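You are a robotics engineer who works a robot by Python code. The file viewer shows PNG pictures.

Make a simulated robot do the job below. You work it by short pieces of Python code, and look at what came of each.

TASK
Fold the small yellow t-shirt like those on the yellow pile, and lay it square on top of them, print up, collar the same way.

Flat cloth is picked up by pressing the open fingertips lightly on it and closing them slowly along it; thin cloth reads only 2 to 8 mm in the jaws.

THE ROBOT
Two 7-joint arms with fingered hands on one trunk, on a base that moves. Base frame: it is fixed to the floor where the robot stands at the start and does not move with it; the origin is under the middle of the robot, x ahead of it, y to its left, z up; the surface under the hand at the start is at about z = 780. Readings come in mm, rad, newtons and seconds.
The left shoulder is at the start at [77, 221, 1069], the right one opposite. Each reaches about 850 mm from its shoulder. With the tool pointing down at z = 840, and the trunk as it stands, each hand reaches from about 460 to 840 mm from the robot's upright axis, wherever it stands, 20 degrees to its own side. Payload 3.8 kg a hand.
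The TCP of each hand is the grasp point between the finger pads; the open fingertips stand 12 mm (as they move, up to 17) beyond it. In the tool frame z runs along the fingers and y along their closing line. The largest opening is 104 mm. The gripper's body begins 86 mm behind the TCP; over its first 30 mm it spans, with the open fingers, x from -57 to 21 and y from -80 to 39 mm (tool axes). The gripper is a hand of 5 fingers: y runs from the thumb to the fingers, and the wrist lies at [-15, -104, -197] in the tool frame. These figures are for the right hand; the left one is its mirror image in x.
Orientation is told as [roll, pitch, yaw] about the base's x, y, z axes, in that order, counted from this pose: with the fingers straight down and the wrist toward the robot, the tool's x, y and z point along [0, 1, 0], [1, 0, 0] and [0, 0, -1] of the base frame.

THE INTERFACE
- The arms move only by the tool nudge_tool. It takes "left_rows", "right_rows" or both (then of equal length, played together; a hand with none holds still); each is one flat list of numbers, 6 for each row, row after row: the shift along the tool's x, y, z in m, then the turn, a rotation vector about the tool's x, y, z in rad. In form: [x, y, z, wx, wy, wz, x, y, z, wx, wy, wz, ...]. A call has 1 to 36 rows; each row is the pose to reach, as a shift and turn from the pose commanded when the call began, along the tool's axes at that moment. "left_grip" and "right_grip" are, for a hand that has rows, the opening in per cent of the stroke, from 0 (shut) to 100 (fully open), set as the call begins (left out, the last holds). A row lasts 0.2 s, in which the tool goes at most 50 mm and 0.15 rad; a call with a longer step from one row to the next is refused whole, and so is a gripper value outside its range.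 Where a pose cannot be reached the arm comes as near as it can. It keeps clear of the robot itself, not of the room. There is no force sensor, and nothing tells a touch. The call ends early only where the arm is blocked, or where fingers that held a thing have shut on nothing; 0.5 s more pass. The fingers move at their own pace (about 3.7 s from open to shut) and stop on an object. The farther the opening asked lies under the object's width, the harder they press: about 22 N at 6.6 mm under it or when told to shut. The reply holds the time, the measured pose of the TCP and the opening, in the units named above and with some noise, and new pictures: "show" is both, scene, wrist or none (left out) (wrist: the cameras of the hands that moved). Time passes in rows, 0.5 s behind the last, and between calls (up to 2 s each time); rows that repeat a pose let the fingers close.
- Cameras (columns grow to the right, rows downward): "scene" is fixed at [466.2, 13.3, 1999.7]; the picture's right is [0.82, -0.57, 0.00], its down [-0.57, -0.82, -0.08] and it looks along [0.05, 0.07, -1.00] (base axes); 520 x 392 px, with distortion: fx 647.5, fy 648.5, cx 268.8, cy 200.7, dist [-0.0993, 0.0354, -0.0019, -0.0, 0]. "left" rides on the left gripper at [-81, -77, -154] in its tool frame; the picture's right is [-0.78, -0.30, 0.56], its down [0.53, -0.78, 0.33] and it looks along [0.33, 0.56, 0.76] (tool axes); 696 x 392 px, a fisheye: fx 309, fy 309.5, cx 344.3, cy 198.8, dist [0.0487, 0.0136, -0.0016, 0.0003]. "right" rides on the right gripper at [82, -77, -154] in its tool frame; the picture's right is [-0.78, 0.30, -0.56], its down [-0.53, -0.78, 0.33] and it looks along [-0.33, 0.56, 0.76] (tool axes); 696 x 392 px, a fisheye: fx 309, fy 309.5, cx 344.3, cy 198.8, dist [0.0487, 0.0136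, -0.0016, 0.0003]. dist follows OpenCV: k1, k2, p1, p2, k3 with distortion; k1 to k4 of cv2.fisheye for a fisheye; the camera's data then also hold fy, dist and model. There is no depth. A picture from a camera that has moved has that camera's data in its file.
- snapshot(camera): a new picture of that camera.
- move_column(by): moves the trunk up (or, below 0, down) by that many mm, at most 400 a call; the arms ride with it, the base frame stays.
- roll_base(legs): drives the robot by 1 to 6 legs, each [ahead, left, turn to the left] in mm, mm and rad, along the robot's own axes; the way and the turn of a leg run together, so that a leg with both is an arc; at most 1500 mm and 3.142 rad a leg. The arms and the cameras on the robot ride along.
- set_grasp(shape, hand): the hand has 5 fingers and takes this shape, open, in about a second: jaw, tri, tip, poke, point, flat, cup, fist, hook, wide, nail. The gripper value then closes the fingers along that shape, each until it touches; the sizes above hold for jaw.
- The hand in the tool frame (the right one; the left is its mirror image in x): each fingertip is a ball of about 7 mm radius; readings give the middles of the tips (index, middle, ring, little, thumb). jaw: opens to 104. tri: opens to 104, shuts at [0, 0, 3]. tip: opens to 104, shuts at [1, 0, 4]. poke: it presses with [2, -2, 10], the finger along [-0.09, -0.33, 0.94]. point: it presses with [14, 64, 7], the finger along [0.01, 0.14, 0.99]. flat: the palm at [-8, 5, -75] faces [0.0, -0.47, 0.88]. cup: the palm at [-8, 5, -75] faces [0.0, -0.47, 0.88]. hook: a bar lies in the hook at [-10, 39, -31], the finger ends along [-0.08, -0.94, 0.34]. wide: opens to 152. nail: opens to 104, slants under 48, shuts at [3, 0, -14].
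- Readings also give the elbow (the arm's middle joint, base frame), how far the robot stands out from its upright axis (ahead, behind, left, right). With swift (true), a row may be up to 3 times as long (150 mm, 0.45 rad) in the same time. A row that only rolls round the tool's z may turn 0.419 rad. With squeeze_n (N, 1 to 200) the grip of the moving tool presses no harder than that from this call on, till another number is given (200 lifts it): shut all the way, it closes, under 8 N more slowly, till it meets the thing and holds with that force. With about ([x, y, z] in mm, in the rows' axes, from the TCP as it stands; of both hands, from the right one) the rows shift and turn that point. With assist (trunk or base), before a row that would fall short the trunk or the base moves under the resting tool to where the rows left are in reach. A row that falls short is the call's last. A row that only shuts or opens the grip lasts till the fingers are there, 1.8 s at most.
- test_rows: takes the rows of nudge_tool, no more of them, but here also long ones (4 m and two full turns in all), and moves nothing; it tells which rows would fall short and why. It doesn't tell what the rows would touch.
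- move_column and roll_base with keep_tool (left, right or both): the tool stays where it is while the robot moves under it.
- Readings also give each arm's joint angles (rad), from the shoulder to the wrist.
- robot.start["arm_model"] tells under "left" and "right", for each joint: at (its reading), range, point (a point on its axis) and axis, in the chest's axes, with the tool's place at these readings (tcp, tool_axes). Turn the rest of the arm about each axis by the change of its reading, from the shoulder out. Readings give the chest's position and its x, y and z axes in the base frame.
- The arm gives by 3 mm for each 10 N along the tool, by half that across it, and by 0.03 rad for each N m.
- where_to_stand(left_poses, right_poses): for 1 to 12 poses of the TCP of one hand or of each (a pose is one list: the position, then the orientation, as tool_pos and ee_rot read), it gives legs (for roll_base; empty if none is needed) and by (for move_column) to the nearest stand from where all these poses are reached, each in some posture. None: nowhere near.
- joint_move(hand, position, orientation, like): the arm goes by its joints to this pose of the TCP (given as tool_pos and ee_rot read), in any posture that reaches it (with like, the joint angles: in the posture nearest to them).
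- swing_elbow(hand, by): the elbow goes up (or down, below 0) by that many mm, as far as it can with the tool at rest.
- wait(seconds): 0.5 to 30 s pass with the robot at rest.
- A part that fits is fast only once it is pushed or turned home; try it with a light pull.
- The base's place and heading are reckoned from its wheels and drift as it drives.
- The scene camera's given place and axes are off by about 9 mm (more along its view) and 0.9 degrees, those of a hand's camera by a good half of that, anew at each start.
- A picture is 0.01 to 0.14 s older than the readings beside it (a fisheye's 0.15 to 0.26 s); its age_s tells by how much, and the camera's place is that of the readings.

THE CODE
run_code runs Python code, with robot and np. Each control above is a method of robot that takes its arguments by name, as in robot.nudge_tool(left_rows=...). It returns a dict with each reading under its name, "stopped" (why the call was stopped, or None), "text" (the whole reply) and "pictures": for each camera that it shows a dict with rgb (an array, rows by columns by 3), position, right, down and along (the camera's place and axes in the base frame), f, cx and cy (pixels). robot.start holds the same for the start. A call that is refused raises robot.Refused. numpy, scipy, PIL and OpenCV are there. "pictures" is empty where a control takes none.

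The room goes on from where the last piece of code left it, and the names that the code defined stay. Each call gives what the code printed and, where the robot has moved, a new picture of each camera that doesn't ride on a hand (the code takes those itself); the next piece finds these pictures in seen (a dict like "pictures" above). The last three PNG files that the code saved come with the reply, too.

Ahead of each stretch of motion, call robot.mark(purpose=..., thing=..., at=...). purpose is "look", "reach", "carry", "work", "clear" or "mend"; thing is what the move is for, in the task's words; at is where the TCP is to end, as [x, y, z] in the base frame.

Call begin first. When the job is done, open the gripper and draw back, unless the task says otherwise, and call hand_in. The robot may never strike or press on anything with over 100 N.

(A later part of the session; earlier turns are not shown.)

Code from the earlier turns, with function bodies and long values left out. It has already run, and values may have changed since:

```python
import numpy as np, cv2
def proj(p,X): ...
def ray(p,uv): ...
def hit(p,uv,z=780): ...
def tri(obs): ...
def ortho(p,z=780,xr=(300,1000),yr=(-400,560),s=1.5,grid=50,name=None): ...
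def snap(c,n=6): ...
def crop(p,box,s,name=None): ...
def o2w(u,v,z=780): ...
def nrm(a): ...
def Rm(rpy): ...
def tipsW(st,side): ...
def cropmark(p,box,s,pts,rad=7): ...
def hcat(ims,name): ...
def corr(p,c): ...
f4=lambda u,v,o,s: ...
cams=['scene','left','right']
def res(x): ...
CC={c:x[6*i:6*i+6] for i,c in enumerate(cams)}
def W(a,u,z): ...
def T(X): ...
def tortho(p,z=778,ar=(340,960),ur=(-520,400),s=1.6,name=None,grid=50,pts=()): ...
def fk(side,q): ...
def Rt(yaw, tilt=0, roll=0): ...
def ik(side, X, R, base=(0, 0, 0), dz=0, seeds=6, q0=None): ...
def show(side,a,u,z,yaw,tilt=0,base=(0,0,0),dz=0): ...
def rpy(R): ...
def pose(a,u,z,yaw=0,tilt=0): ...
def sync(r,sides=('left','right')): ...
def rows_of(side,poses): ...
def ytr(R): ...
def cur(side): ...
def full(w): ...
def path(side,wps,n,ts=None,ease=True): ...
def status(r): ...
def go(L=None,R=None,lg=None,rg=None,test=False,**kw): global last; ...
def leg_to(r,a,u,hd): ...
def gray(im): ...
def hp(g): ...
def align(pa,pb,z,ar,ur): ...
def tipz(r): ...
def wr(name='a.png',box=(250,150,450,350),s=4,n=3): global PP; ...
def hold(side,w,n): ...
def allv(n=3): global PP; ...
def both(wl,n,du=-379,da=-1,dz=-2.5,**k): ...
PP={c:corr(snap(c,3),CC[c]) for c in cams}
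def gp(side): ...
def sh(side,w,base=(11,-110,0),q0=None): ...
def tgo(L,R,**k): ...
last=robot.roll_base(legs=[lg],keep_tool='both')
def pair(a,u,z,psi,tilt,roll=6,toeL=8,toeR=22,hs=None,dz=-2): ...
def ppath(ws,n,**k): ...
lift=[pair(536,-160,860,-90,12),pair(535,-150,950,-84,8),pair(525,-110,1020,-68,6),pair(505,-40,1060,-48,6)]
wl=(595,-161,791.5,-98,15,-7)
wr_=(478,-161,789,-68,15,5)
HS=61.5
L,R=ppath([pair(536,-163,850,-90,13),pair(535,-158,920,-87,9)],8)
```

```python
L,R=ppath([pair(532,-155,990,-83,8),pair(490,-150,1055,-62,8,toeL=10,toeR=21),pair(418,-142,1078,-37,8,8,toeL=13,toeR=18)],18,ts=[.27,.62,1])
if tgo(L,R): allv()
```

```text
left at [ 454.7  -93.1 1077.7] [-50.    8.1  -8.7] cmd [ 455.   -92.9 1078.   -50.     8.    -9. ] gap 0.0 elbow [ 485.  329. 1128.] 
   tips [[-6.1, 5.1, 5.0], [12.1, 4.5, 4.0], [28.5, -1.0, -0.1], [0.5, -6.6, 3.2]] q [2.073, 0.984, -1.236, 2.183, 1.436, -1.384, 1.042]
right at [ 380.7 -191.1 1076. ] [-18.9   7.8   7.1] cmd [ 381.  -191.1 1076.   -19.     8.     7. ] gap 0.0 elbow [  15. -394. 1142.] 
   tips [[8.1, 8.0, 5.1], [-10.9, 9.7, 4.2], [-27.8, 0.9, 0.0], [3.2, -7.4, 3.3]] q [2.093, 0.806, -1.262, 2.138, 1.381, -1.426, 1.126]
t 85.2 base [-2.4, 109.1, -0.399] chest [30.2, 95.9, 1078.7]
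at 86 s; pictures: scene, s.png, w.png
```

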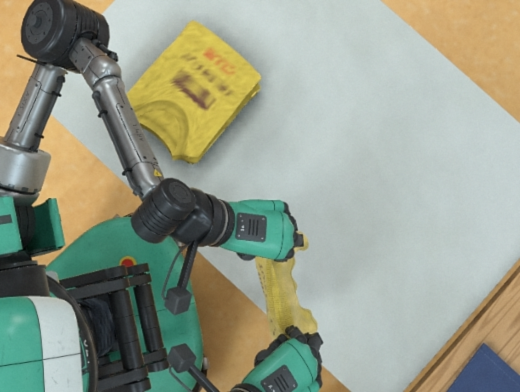

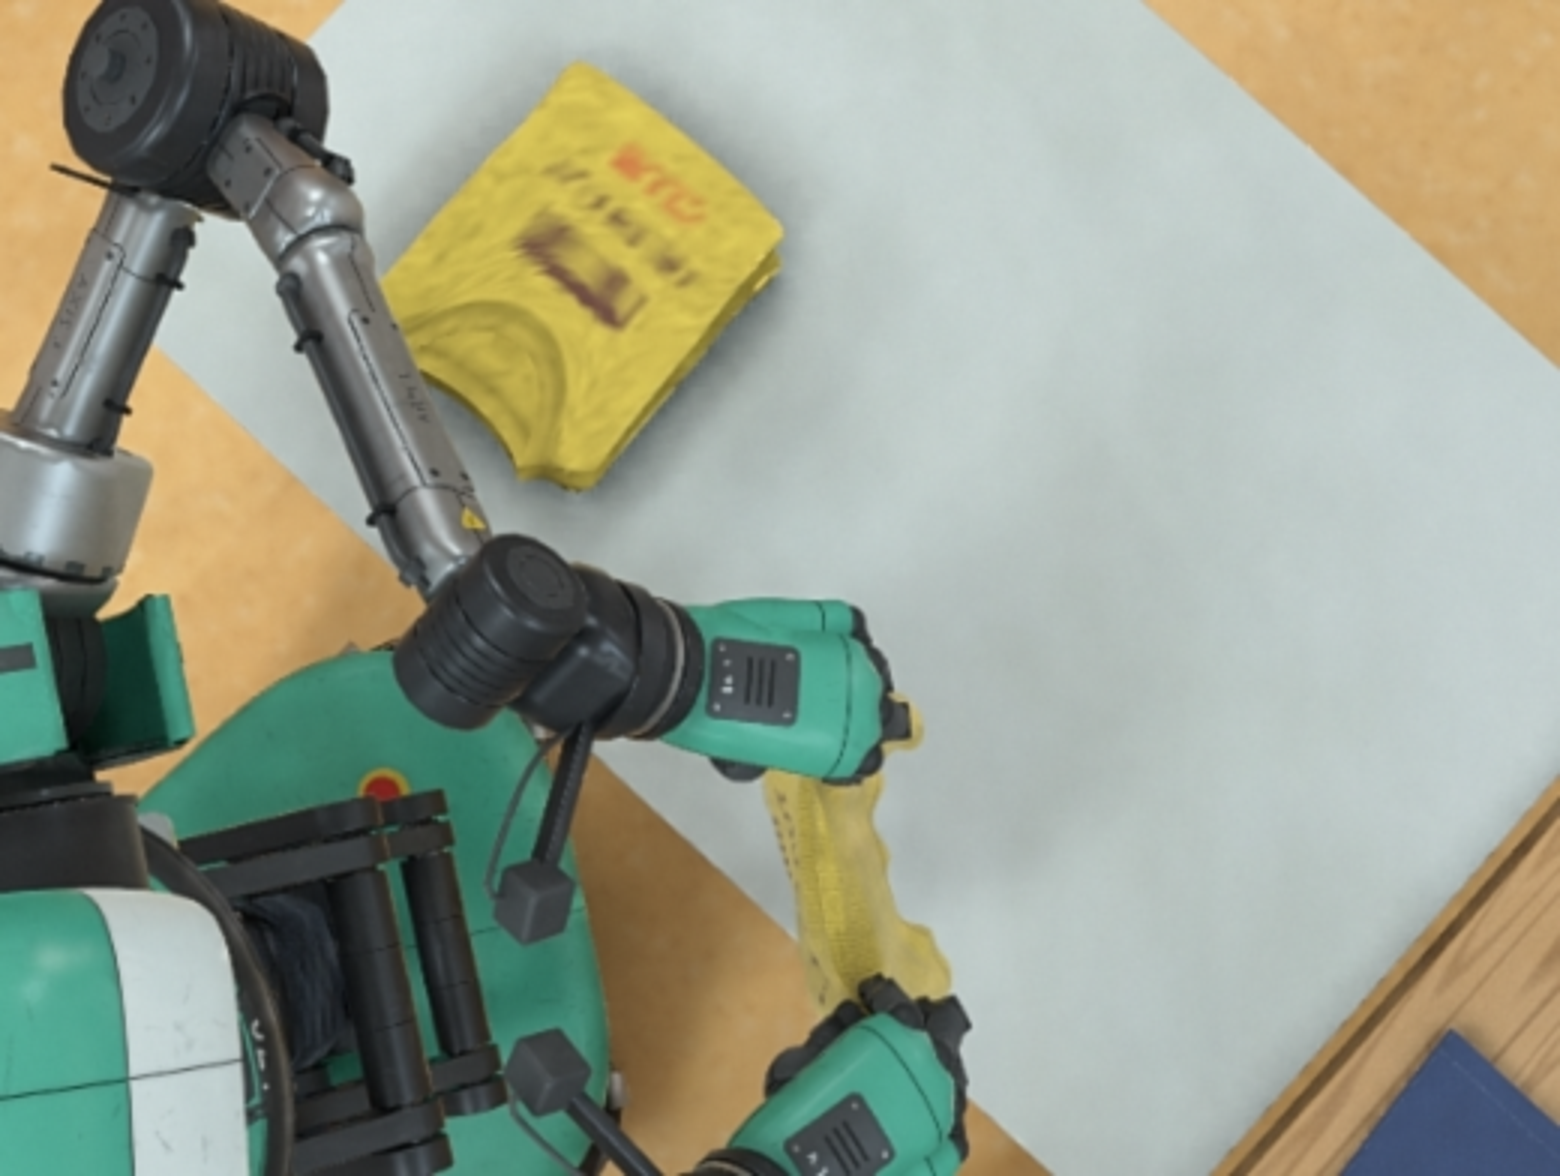

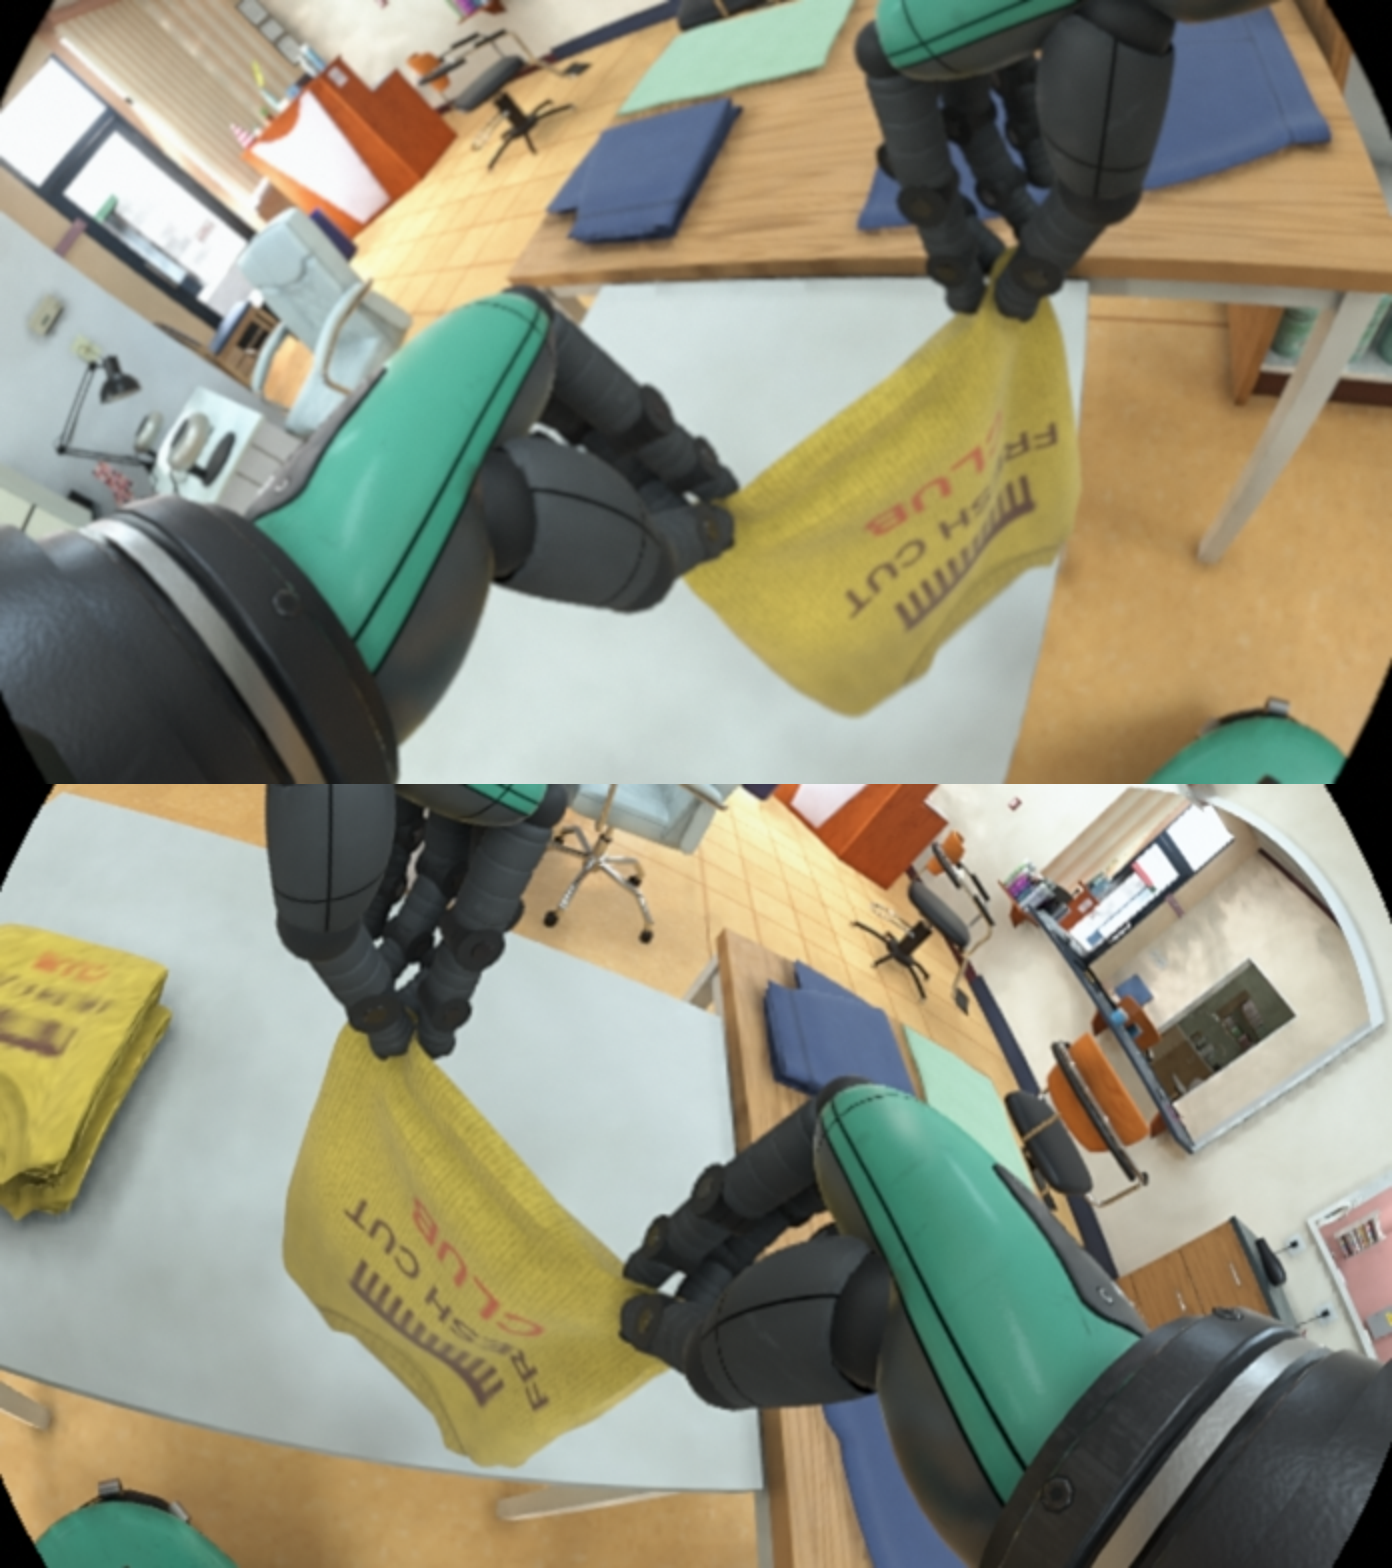

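```python
def relpair(X):
    l=T(last['left_tool_pos']); r=T(last['right_tool_pos']); c=(l+r)/2; n=(l-r)[:2]; n/=np.linalg.norm(n); f=np.array([n[1],-n[0]])
    d=T(X)-c; return np.array([d[:2]@f,d[:2]@n,d[2]])
for nm,a,b in [('B',(880,525),(422,1215)),('T',(855,605),(355,1213)),('F',(1045,435),(540,1398)),('combT',(908,630),(352,1290)),('combF',(1032,508),(487,1405)),('neckT',(928,672),(332,1330)),('neckF',(1052,565),(452,1450))]:
    X,e=tri([(PP['left'],np.array(a)/2),(PP['right'],np.array([b[0],b[1]-784])/2)]); print(nm,relpair(X).round(),e)
PH={c:corr(snap(c,8),CC[c]) for c in cams}
hcat([crop(PH['left'],(330,130,560,370),4),crop(PH['right'],(130,110,350,350),4)],'a.png'); crop(PH['scene'],(230,210,340,360),7,'b.png')
```

```text
B [-16.  19. -52.] [array([-1.7, -2.5]), array([-2.3,  1.9])]
T [-23.  45. -83.] [array([-1.3, -2. ]), array([-1.9,  1.5])]
F [-18. -61. -89.] [array([-1.4, -1.8]), array([-1.7,  1.6])]
combT [ -28.   36. -144.] [array([-1.2, -1.8]), array([-1.7,  1.4])]
combF [ -20.  -49. -145.] [array([-1.9, -2.8]), array([-2.6,  2.2])]
neckT [ -34.   42. -215.] [array([-1.6, -2.7]), array([-2.6,  1.9])]
neckF [ -29.  -55. -232.] [array([-1.8, -2.8]), array([-2.6,  2.1])]
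at 86 s; pictures: a.png, b.png
```

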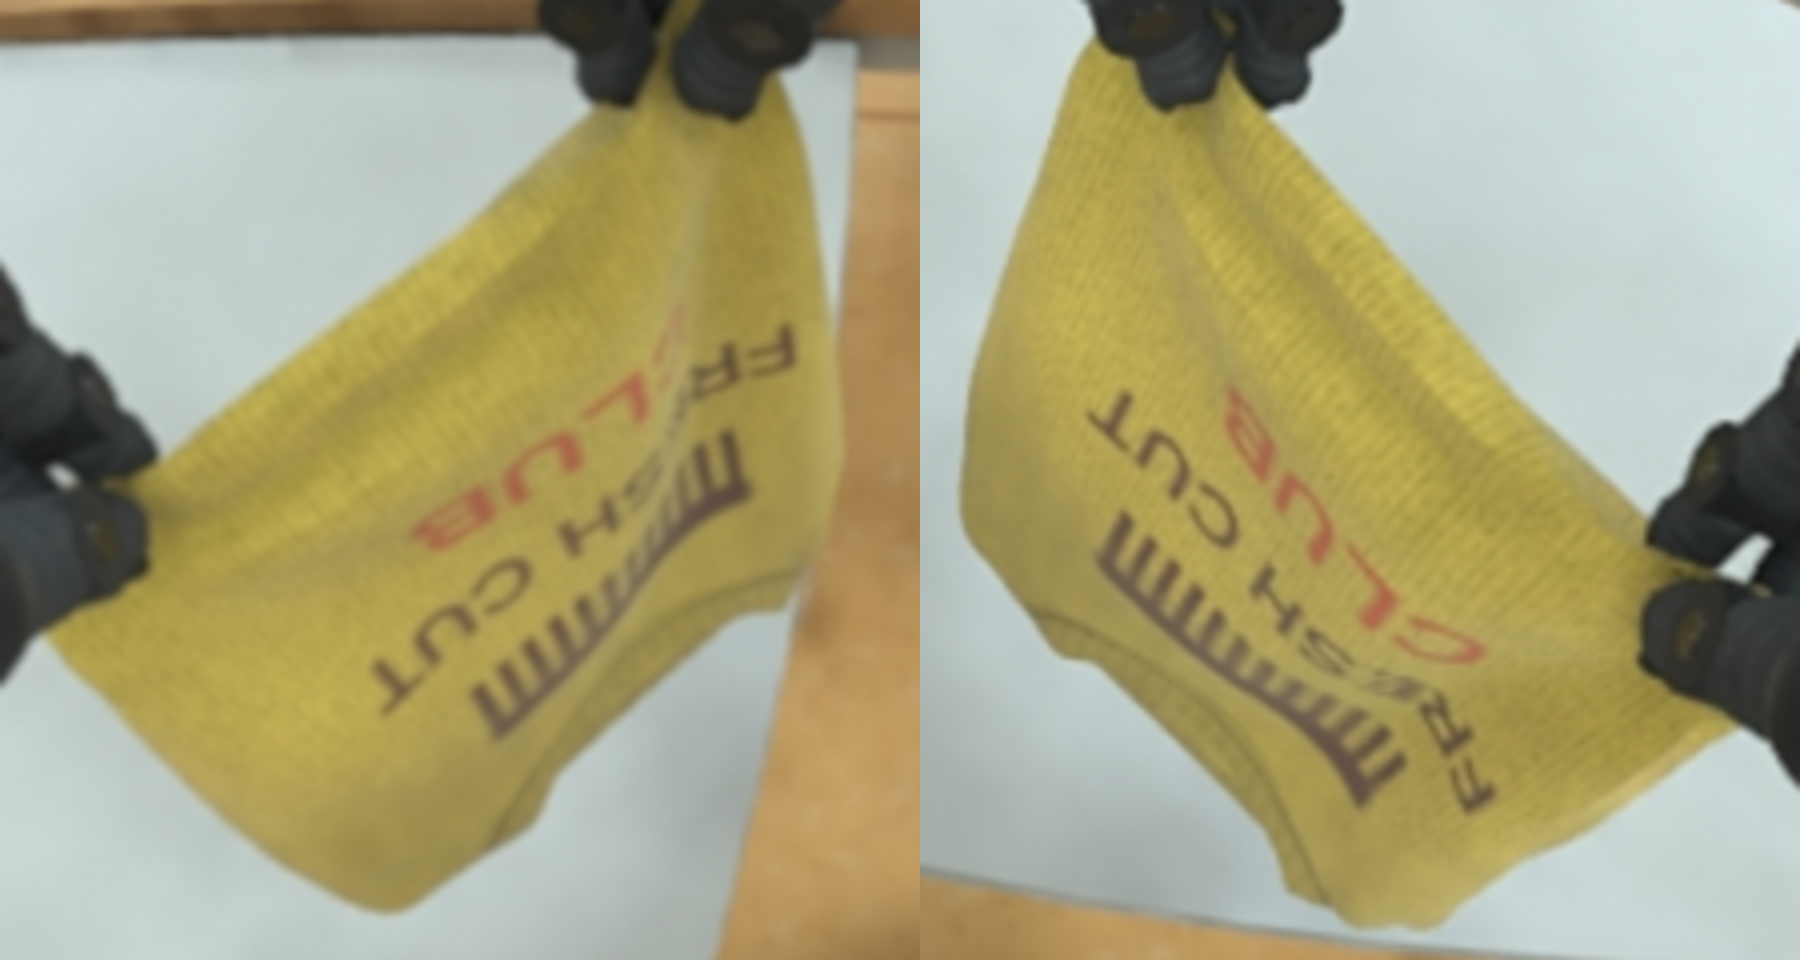

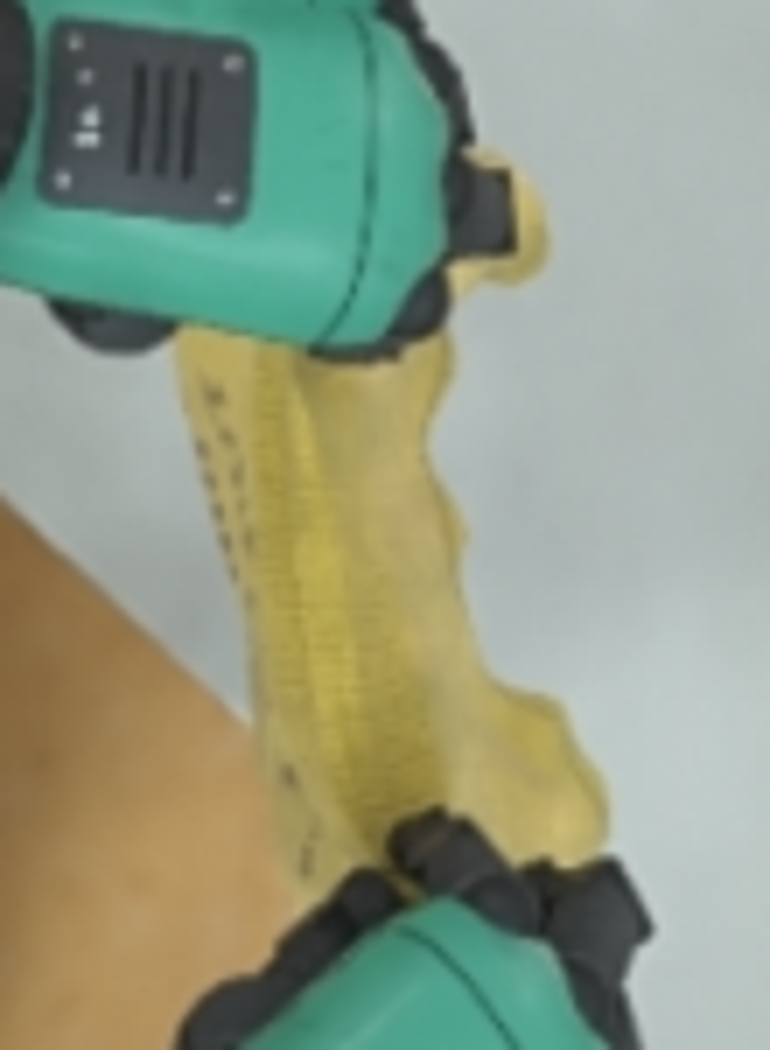

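```python
lg=leg_to(last,-15,190,0); print(lg)
last=robot.roll_base(legs=[lg]); sync(last); status(last)
allv(5)
tortho(PP['scene'],820,(340,740),(40,400),3,'b.png',grid=20)
```

```text
[-60.868778722253296, 69.08279704398274, 0.6182133540504878]
left at [ 457.2  277.2 1076.8] [-14.9   8.   -8.7] cmd [ 457.2  277.2 1076.8  -14.9    8.    -8.7] gap 0.0 elbow [ 238.  642. 1128.] 
   tips [[-6.1, 5.1, 5.0], [12.1, 4.5, 4.0], [28.5, -1.0, -0.1], [0.5, -6.6, 3.2]] q [2.073, 0.984, -1.236, 2.183, 1.436, -1.384, 1.042]
right at [ 452.4  154.1 1076.3] [16.3  7.8  7.1] cmd [ 452.4  154.1 1076.3   16.3    7.8    7.1] gap 0.0 elbow [ 268. -221. 1142.] 
   tips [[8.4, 7.9, 5.8], [-12.1, 9.2, 4.1], [-27.8, 0.9, 0.0], [3.7, -6.2, 2.9]] q [2.094, 0.806, -1.26, 2.138, 1.382, -1.428, 1.124]
t 88.4 base [-58.3, 185.0, 0.215] chest [-19.8, 192.8, 1079.0]
at 90 s; pictures: scene, s.png, w.png, b.png
```

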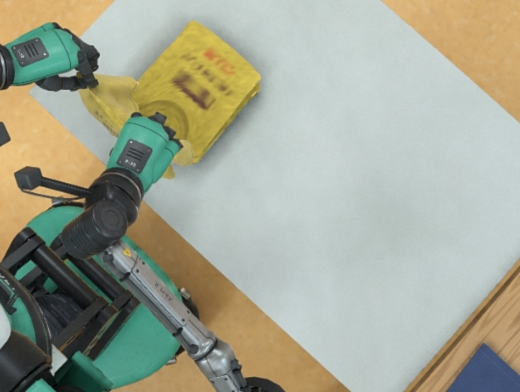

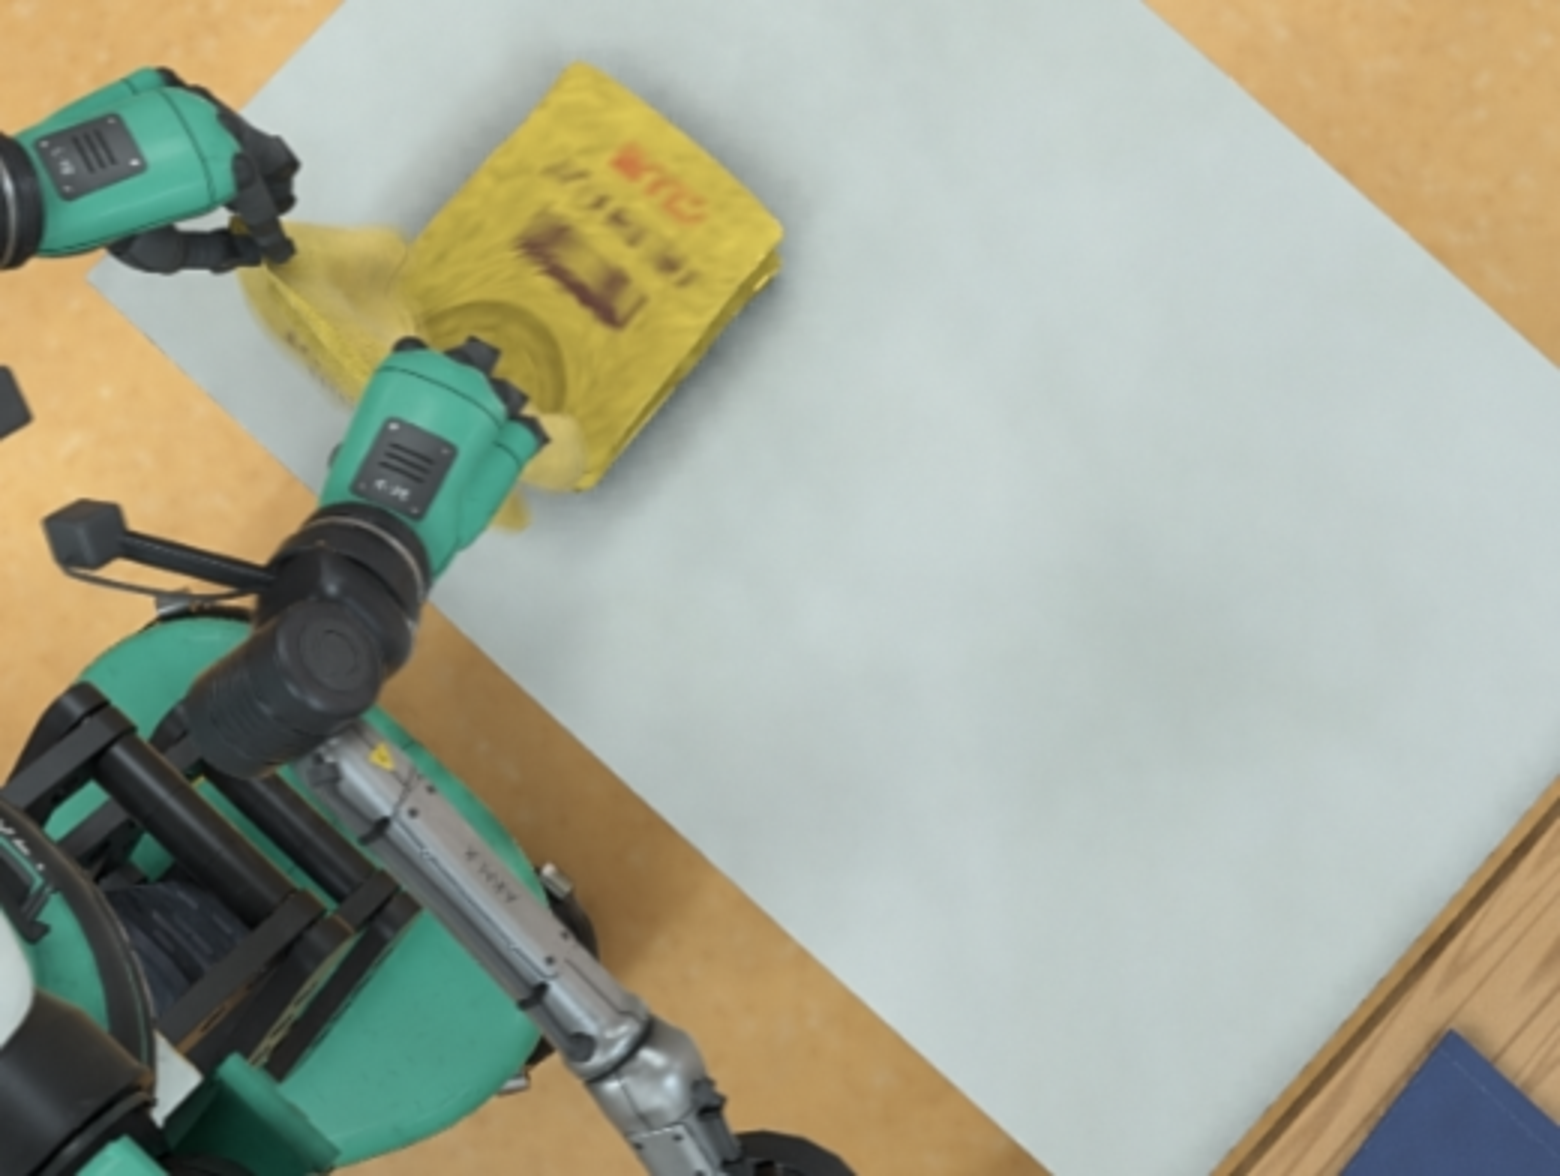

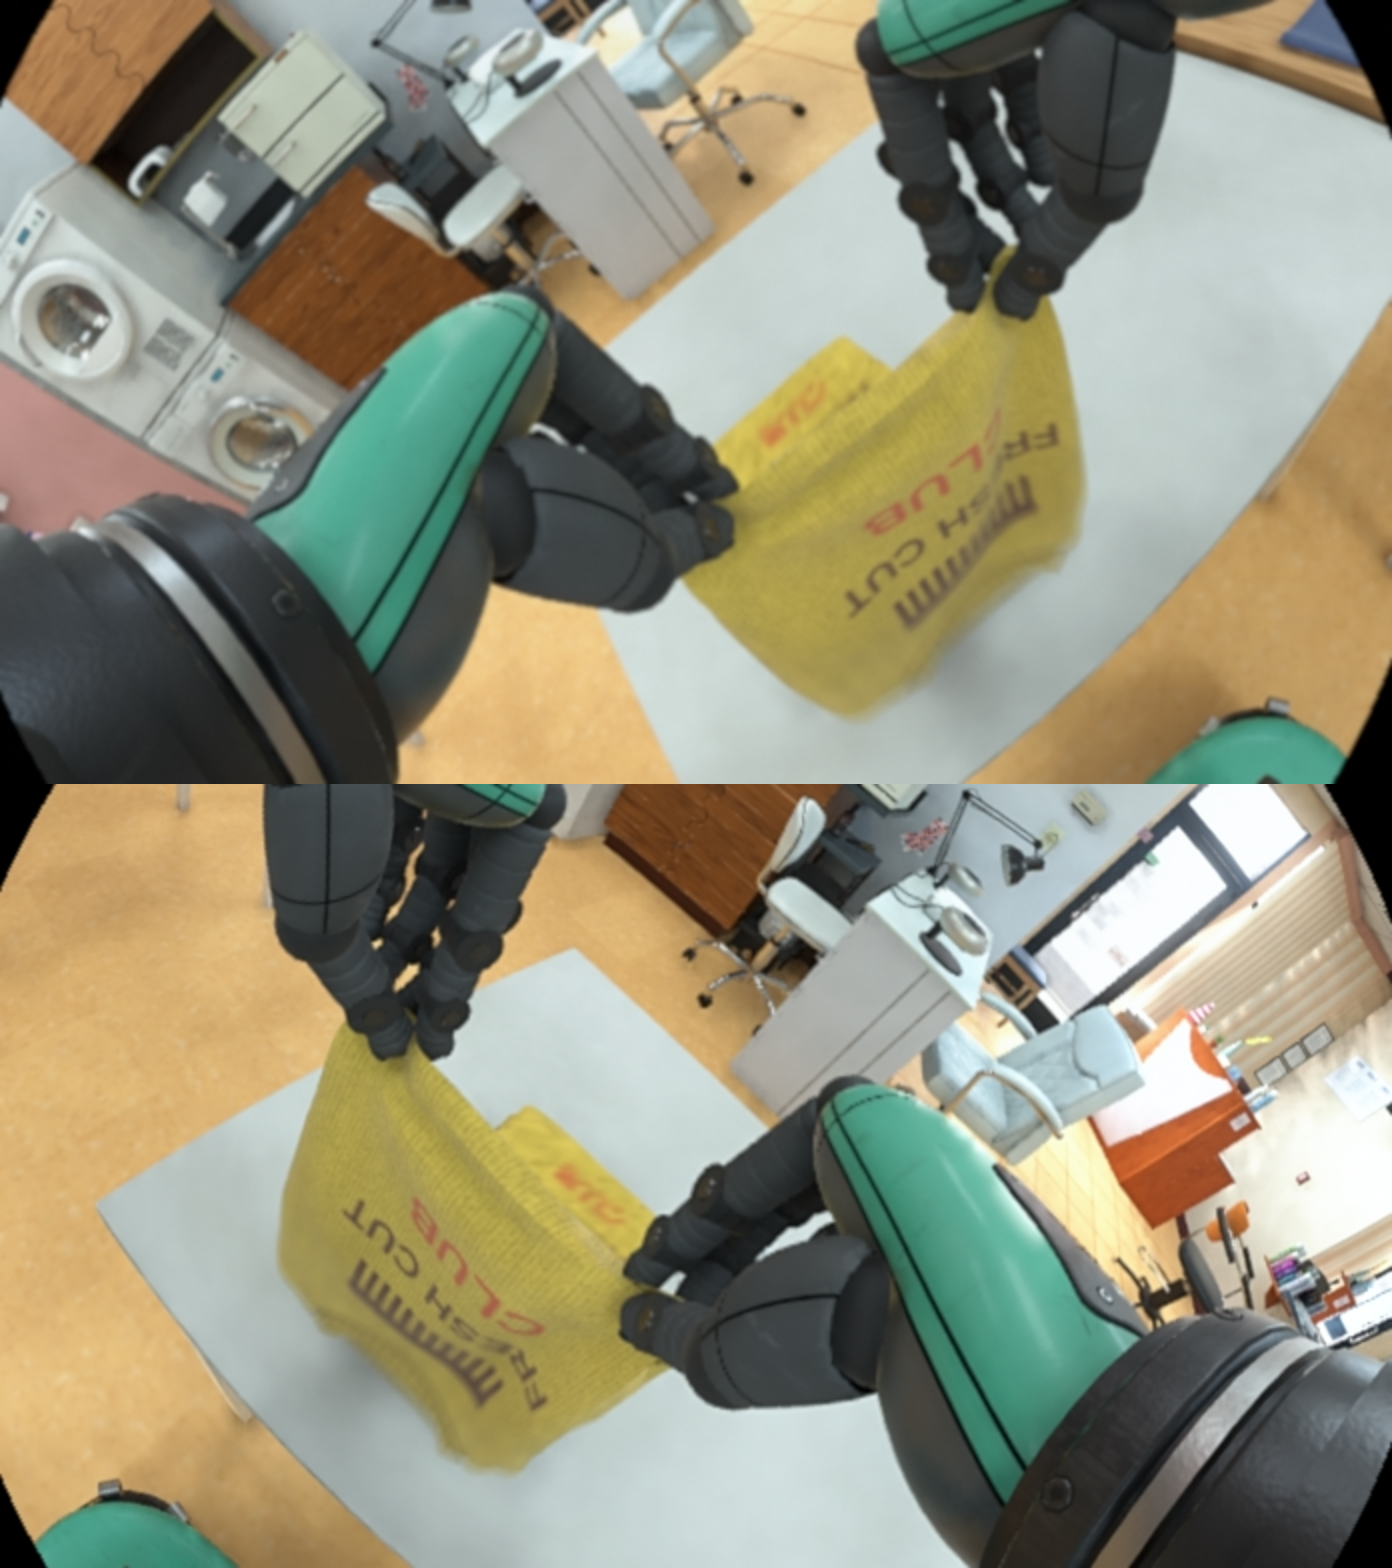

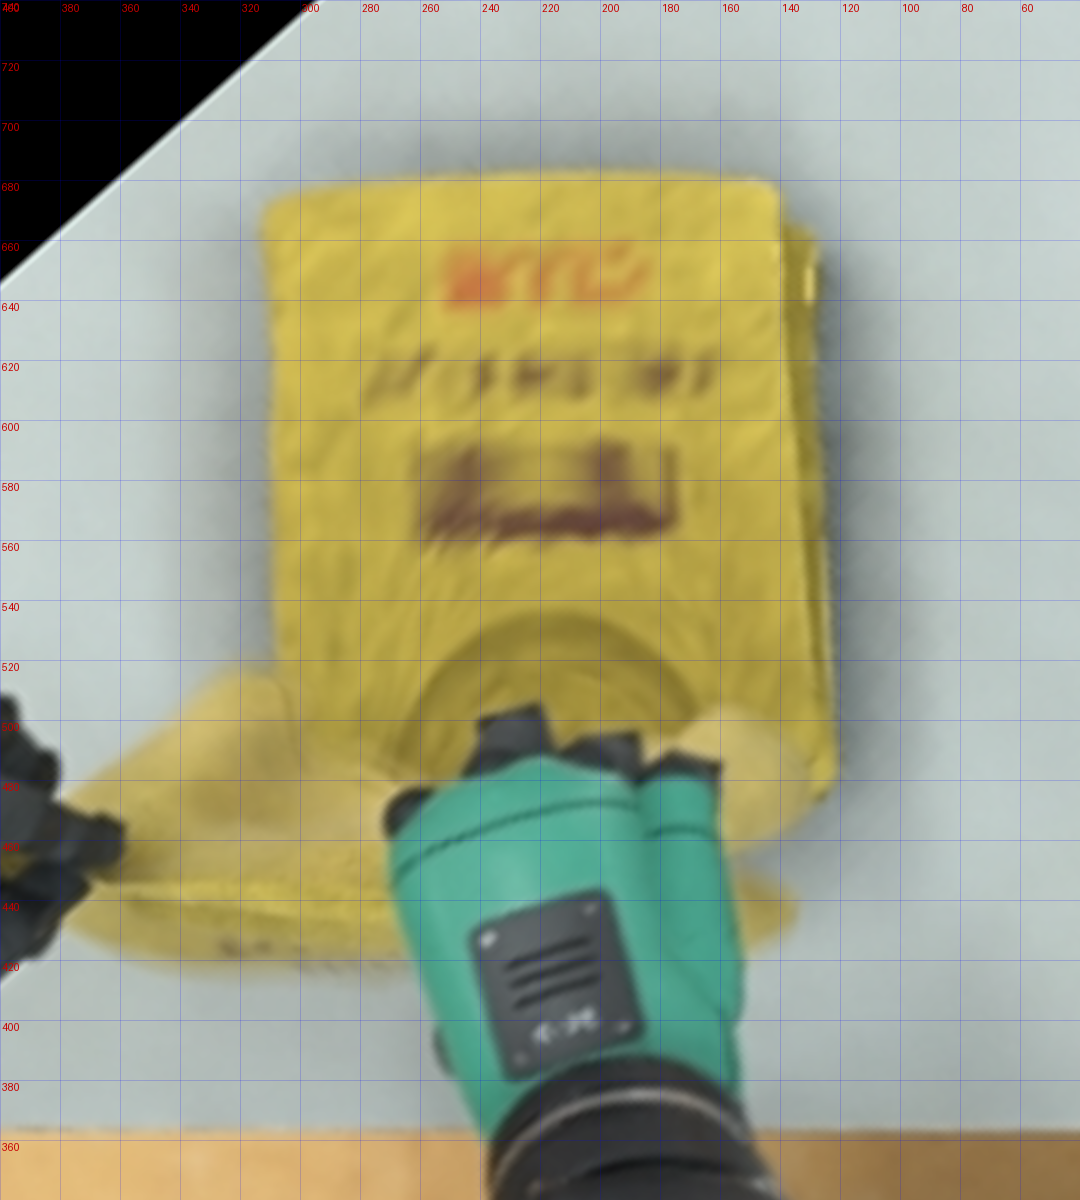

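```python
print('FR',T(hit(PP['left'],np.array([843,337])/2,820)),'FL',T(hit(PP['right'],np.array([525,1106-784])/2,820)))
X,e=tri([(PP['left'],np.array([773,434])/2),(PP['right'],np.array([570,1177-784])/2)]); print('B',T(X),e)
print('B each',T(hit(PP['left'],np.array([773,434])/2,822)),T(hit(PP['right'],np.array([570,1177-784])/2,822)))
print('corner R',T(hit(PP['right'],np.array([97,1207-784])/2,778)),'scene',T(hit(PP['scene'],np.array([86,276])/3,778)))
l=T(tipsW(last,'left')[0]); print('left index told',l,'scene',T(hit(PP['scene'],np.array([281,250])/3,l[2])))
hcat([tortho(PP['left'],821,(560,720),(110,340),3.4,grid=20),tortho(PP['right'],821,(560,720),(110,340),3.4,grid=20)],'a.png')
def lay(a,u,z,psi,tilt,roll): return pair(a,u,z,psi,tilt,roll,toeL=14,toeR=17)
way=[lay(440,214,1030,1,8,8),lay(452,215,1003,2.5,6,8),lay(505,217,983,2.7,2,10),lay(570,220,942,2.7,-5,12),lay(625,223,895,2.7,-12,14),lay(660,225,860,2.7,-17,15),lay(675,226,843,2.7,-20,15)]
L,R=ppath(way,24); go(L,R,test=True)
```

```text
FR [681.538 135.353 820.   ] FL [682.922 308.715 820.   ]
B [658.408 236.233 817.638] [array([-1.2, -1.8]), array([-1.7,  1.3])]
B each [650.674 236.979 822.   ] [659.554 235.415 822.   ]
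corner R [368.475 461.54  778.   ] scene [361.712 465.743 778.   ]
left index told [ 460.904  269.208 1073.527] scene [ 459.253  267.609 1073.527]
every row is in reach
left fingertips at the last pose, as now bent (base frame): [[597.0, 420.0, 840.0], [595.0, 438.0, 837.0], [589.0, 454.0, 838.0], [594.0, 472.0, 843.0], [585.0, 426.0, 844.0]]
right fingertips at the last pose, as now bent (base frame): [[626.0, 319.0, 835.0], [636.0, 303.0, 832.0], [639.0, 285.0, 834.0], [652.0, 272.0, 841.0], [618.0, 309.0, 841.0]]
at 90 s; pictures: scene, a.png
```

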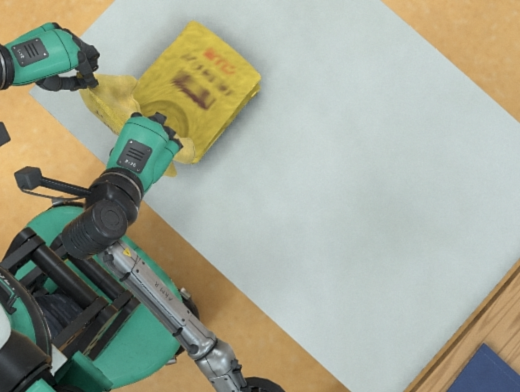

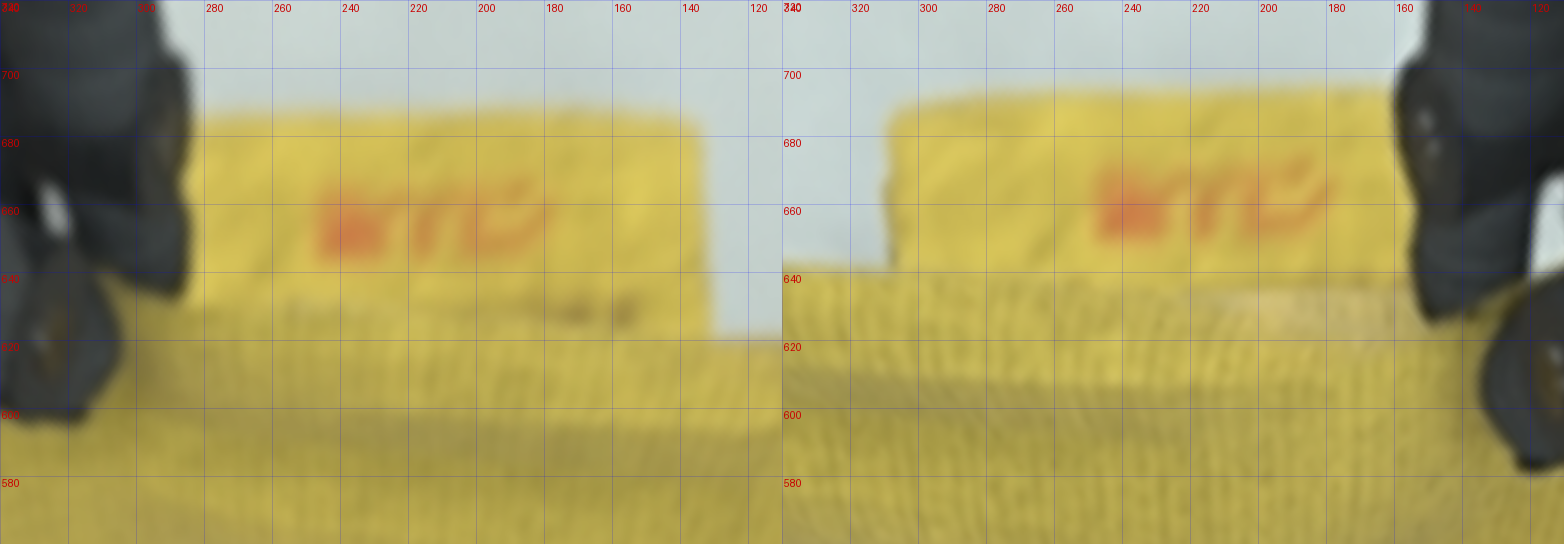

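```python
robot.mark(purpose='carry',thing='small yellow t-shirt',at=[float(v) for v in W(678,284,850)])
way=[lay(441,212,1032,1,8,8),lay(453,213,1004,2.5,6,8),lay(508,215,984,2.7,2,10),lay(545,217,962,2.7,-2,11)]
L,R=ppath(way,12)
if tgo(L,R): allv(); tortho(PP['scene'],824,(340,740),(40,400),3,'b.png',grid=20)
```

```text
left at [541.6 278.9 962.3] [-11.5  -1.7 -12.1] cmd [542.1 278.4 962.  -11.3  -2.  -12. ] gap 0.0 elbow [ 272.  618. 1087.] 
   tips [[-6.1, 5.1, 5.0], [12.1, 4.5, 4.0], [28.5, -1.0, -0.1], [0.2, -6.3, 2.5]] q [1.855, 0.873, -1.384, 1.908, 1.323, -1.229, 0.956]
right at [546.8 156.5 960.3] [19.8 -1.9  9.8] cmd [547.9 155.6 960.   19.7  -2.   10. ] gap 0.0 elbow [ 299. -196. 1089.] 
   tips [[8.8, 7.8, 5.0], [-12.1, 9.2, 4.1], [-27.8, 0.9, 0.0], [2.9, -6.4, 2.4]] q [1.861, 0.702, -1.395, 1.796, 1.34, -1.218, 0.843]
t 92.8 base [-58.4, 185.1, 0.215] chest [-21.0, 193.7, 1079.8]
at 93 s; pictures: scene, s.png, w.png, b.png
```

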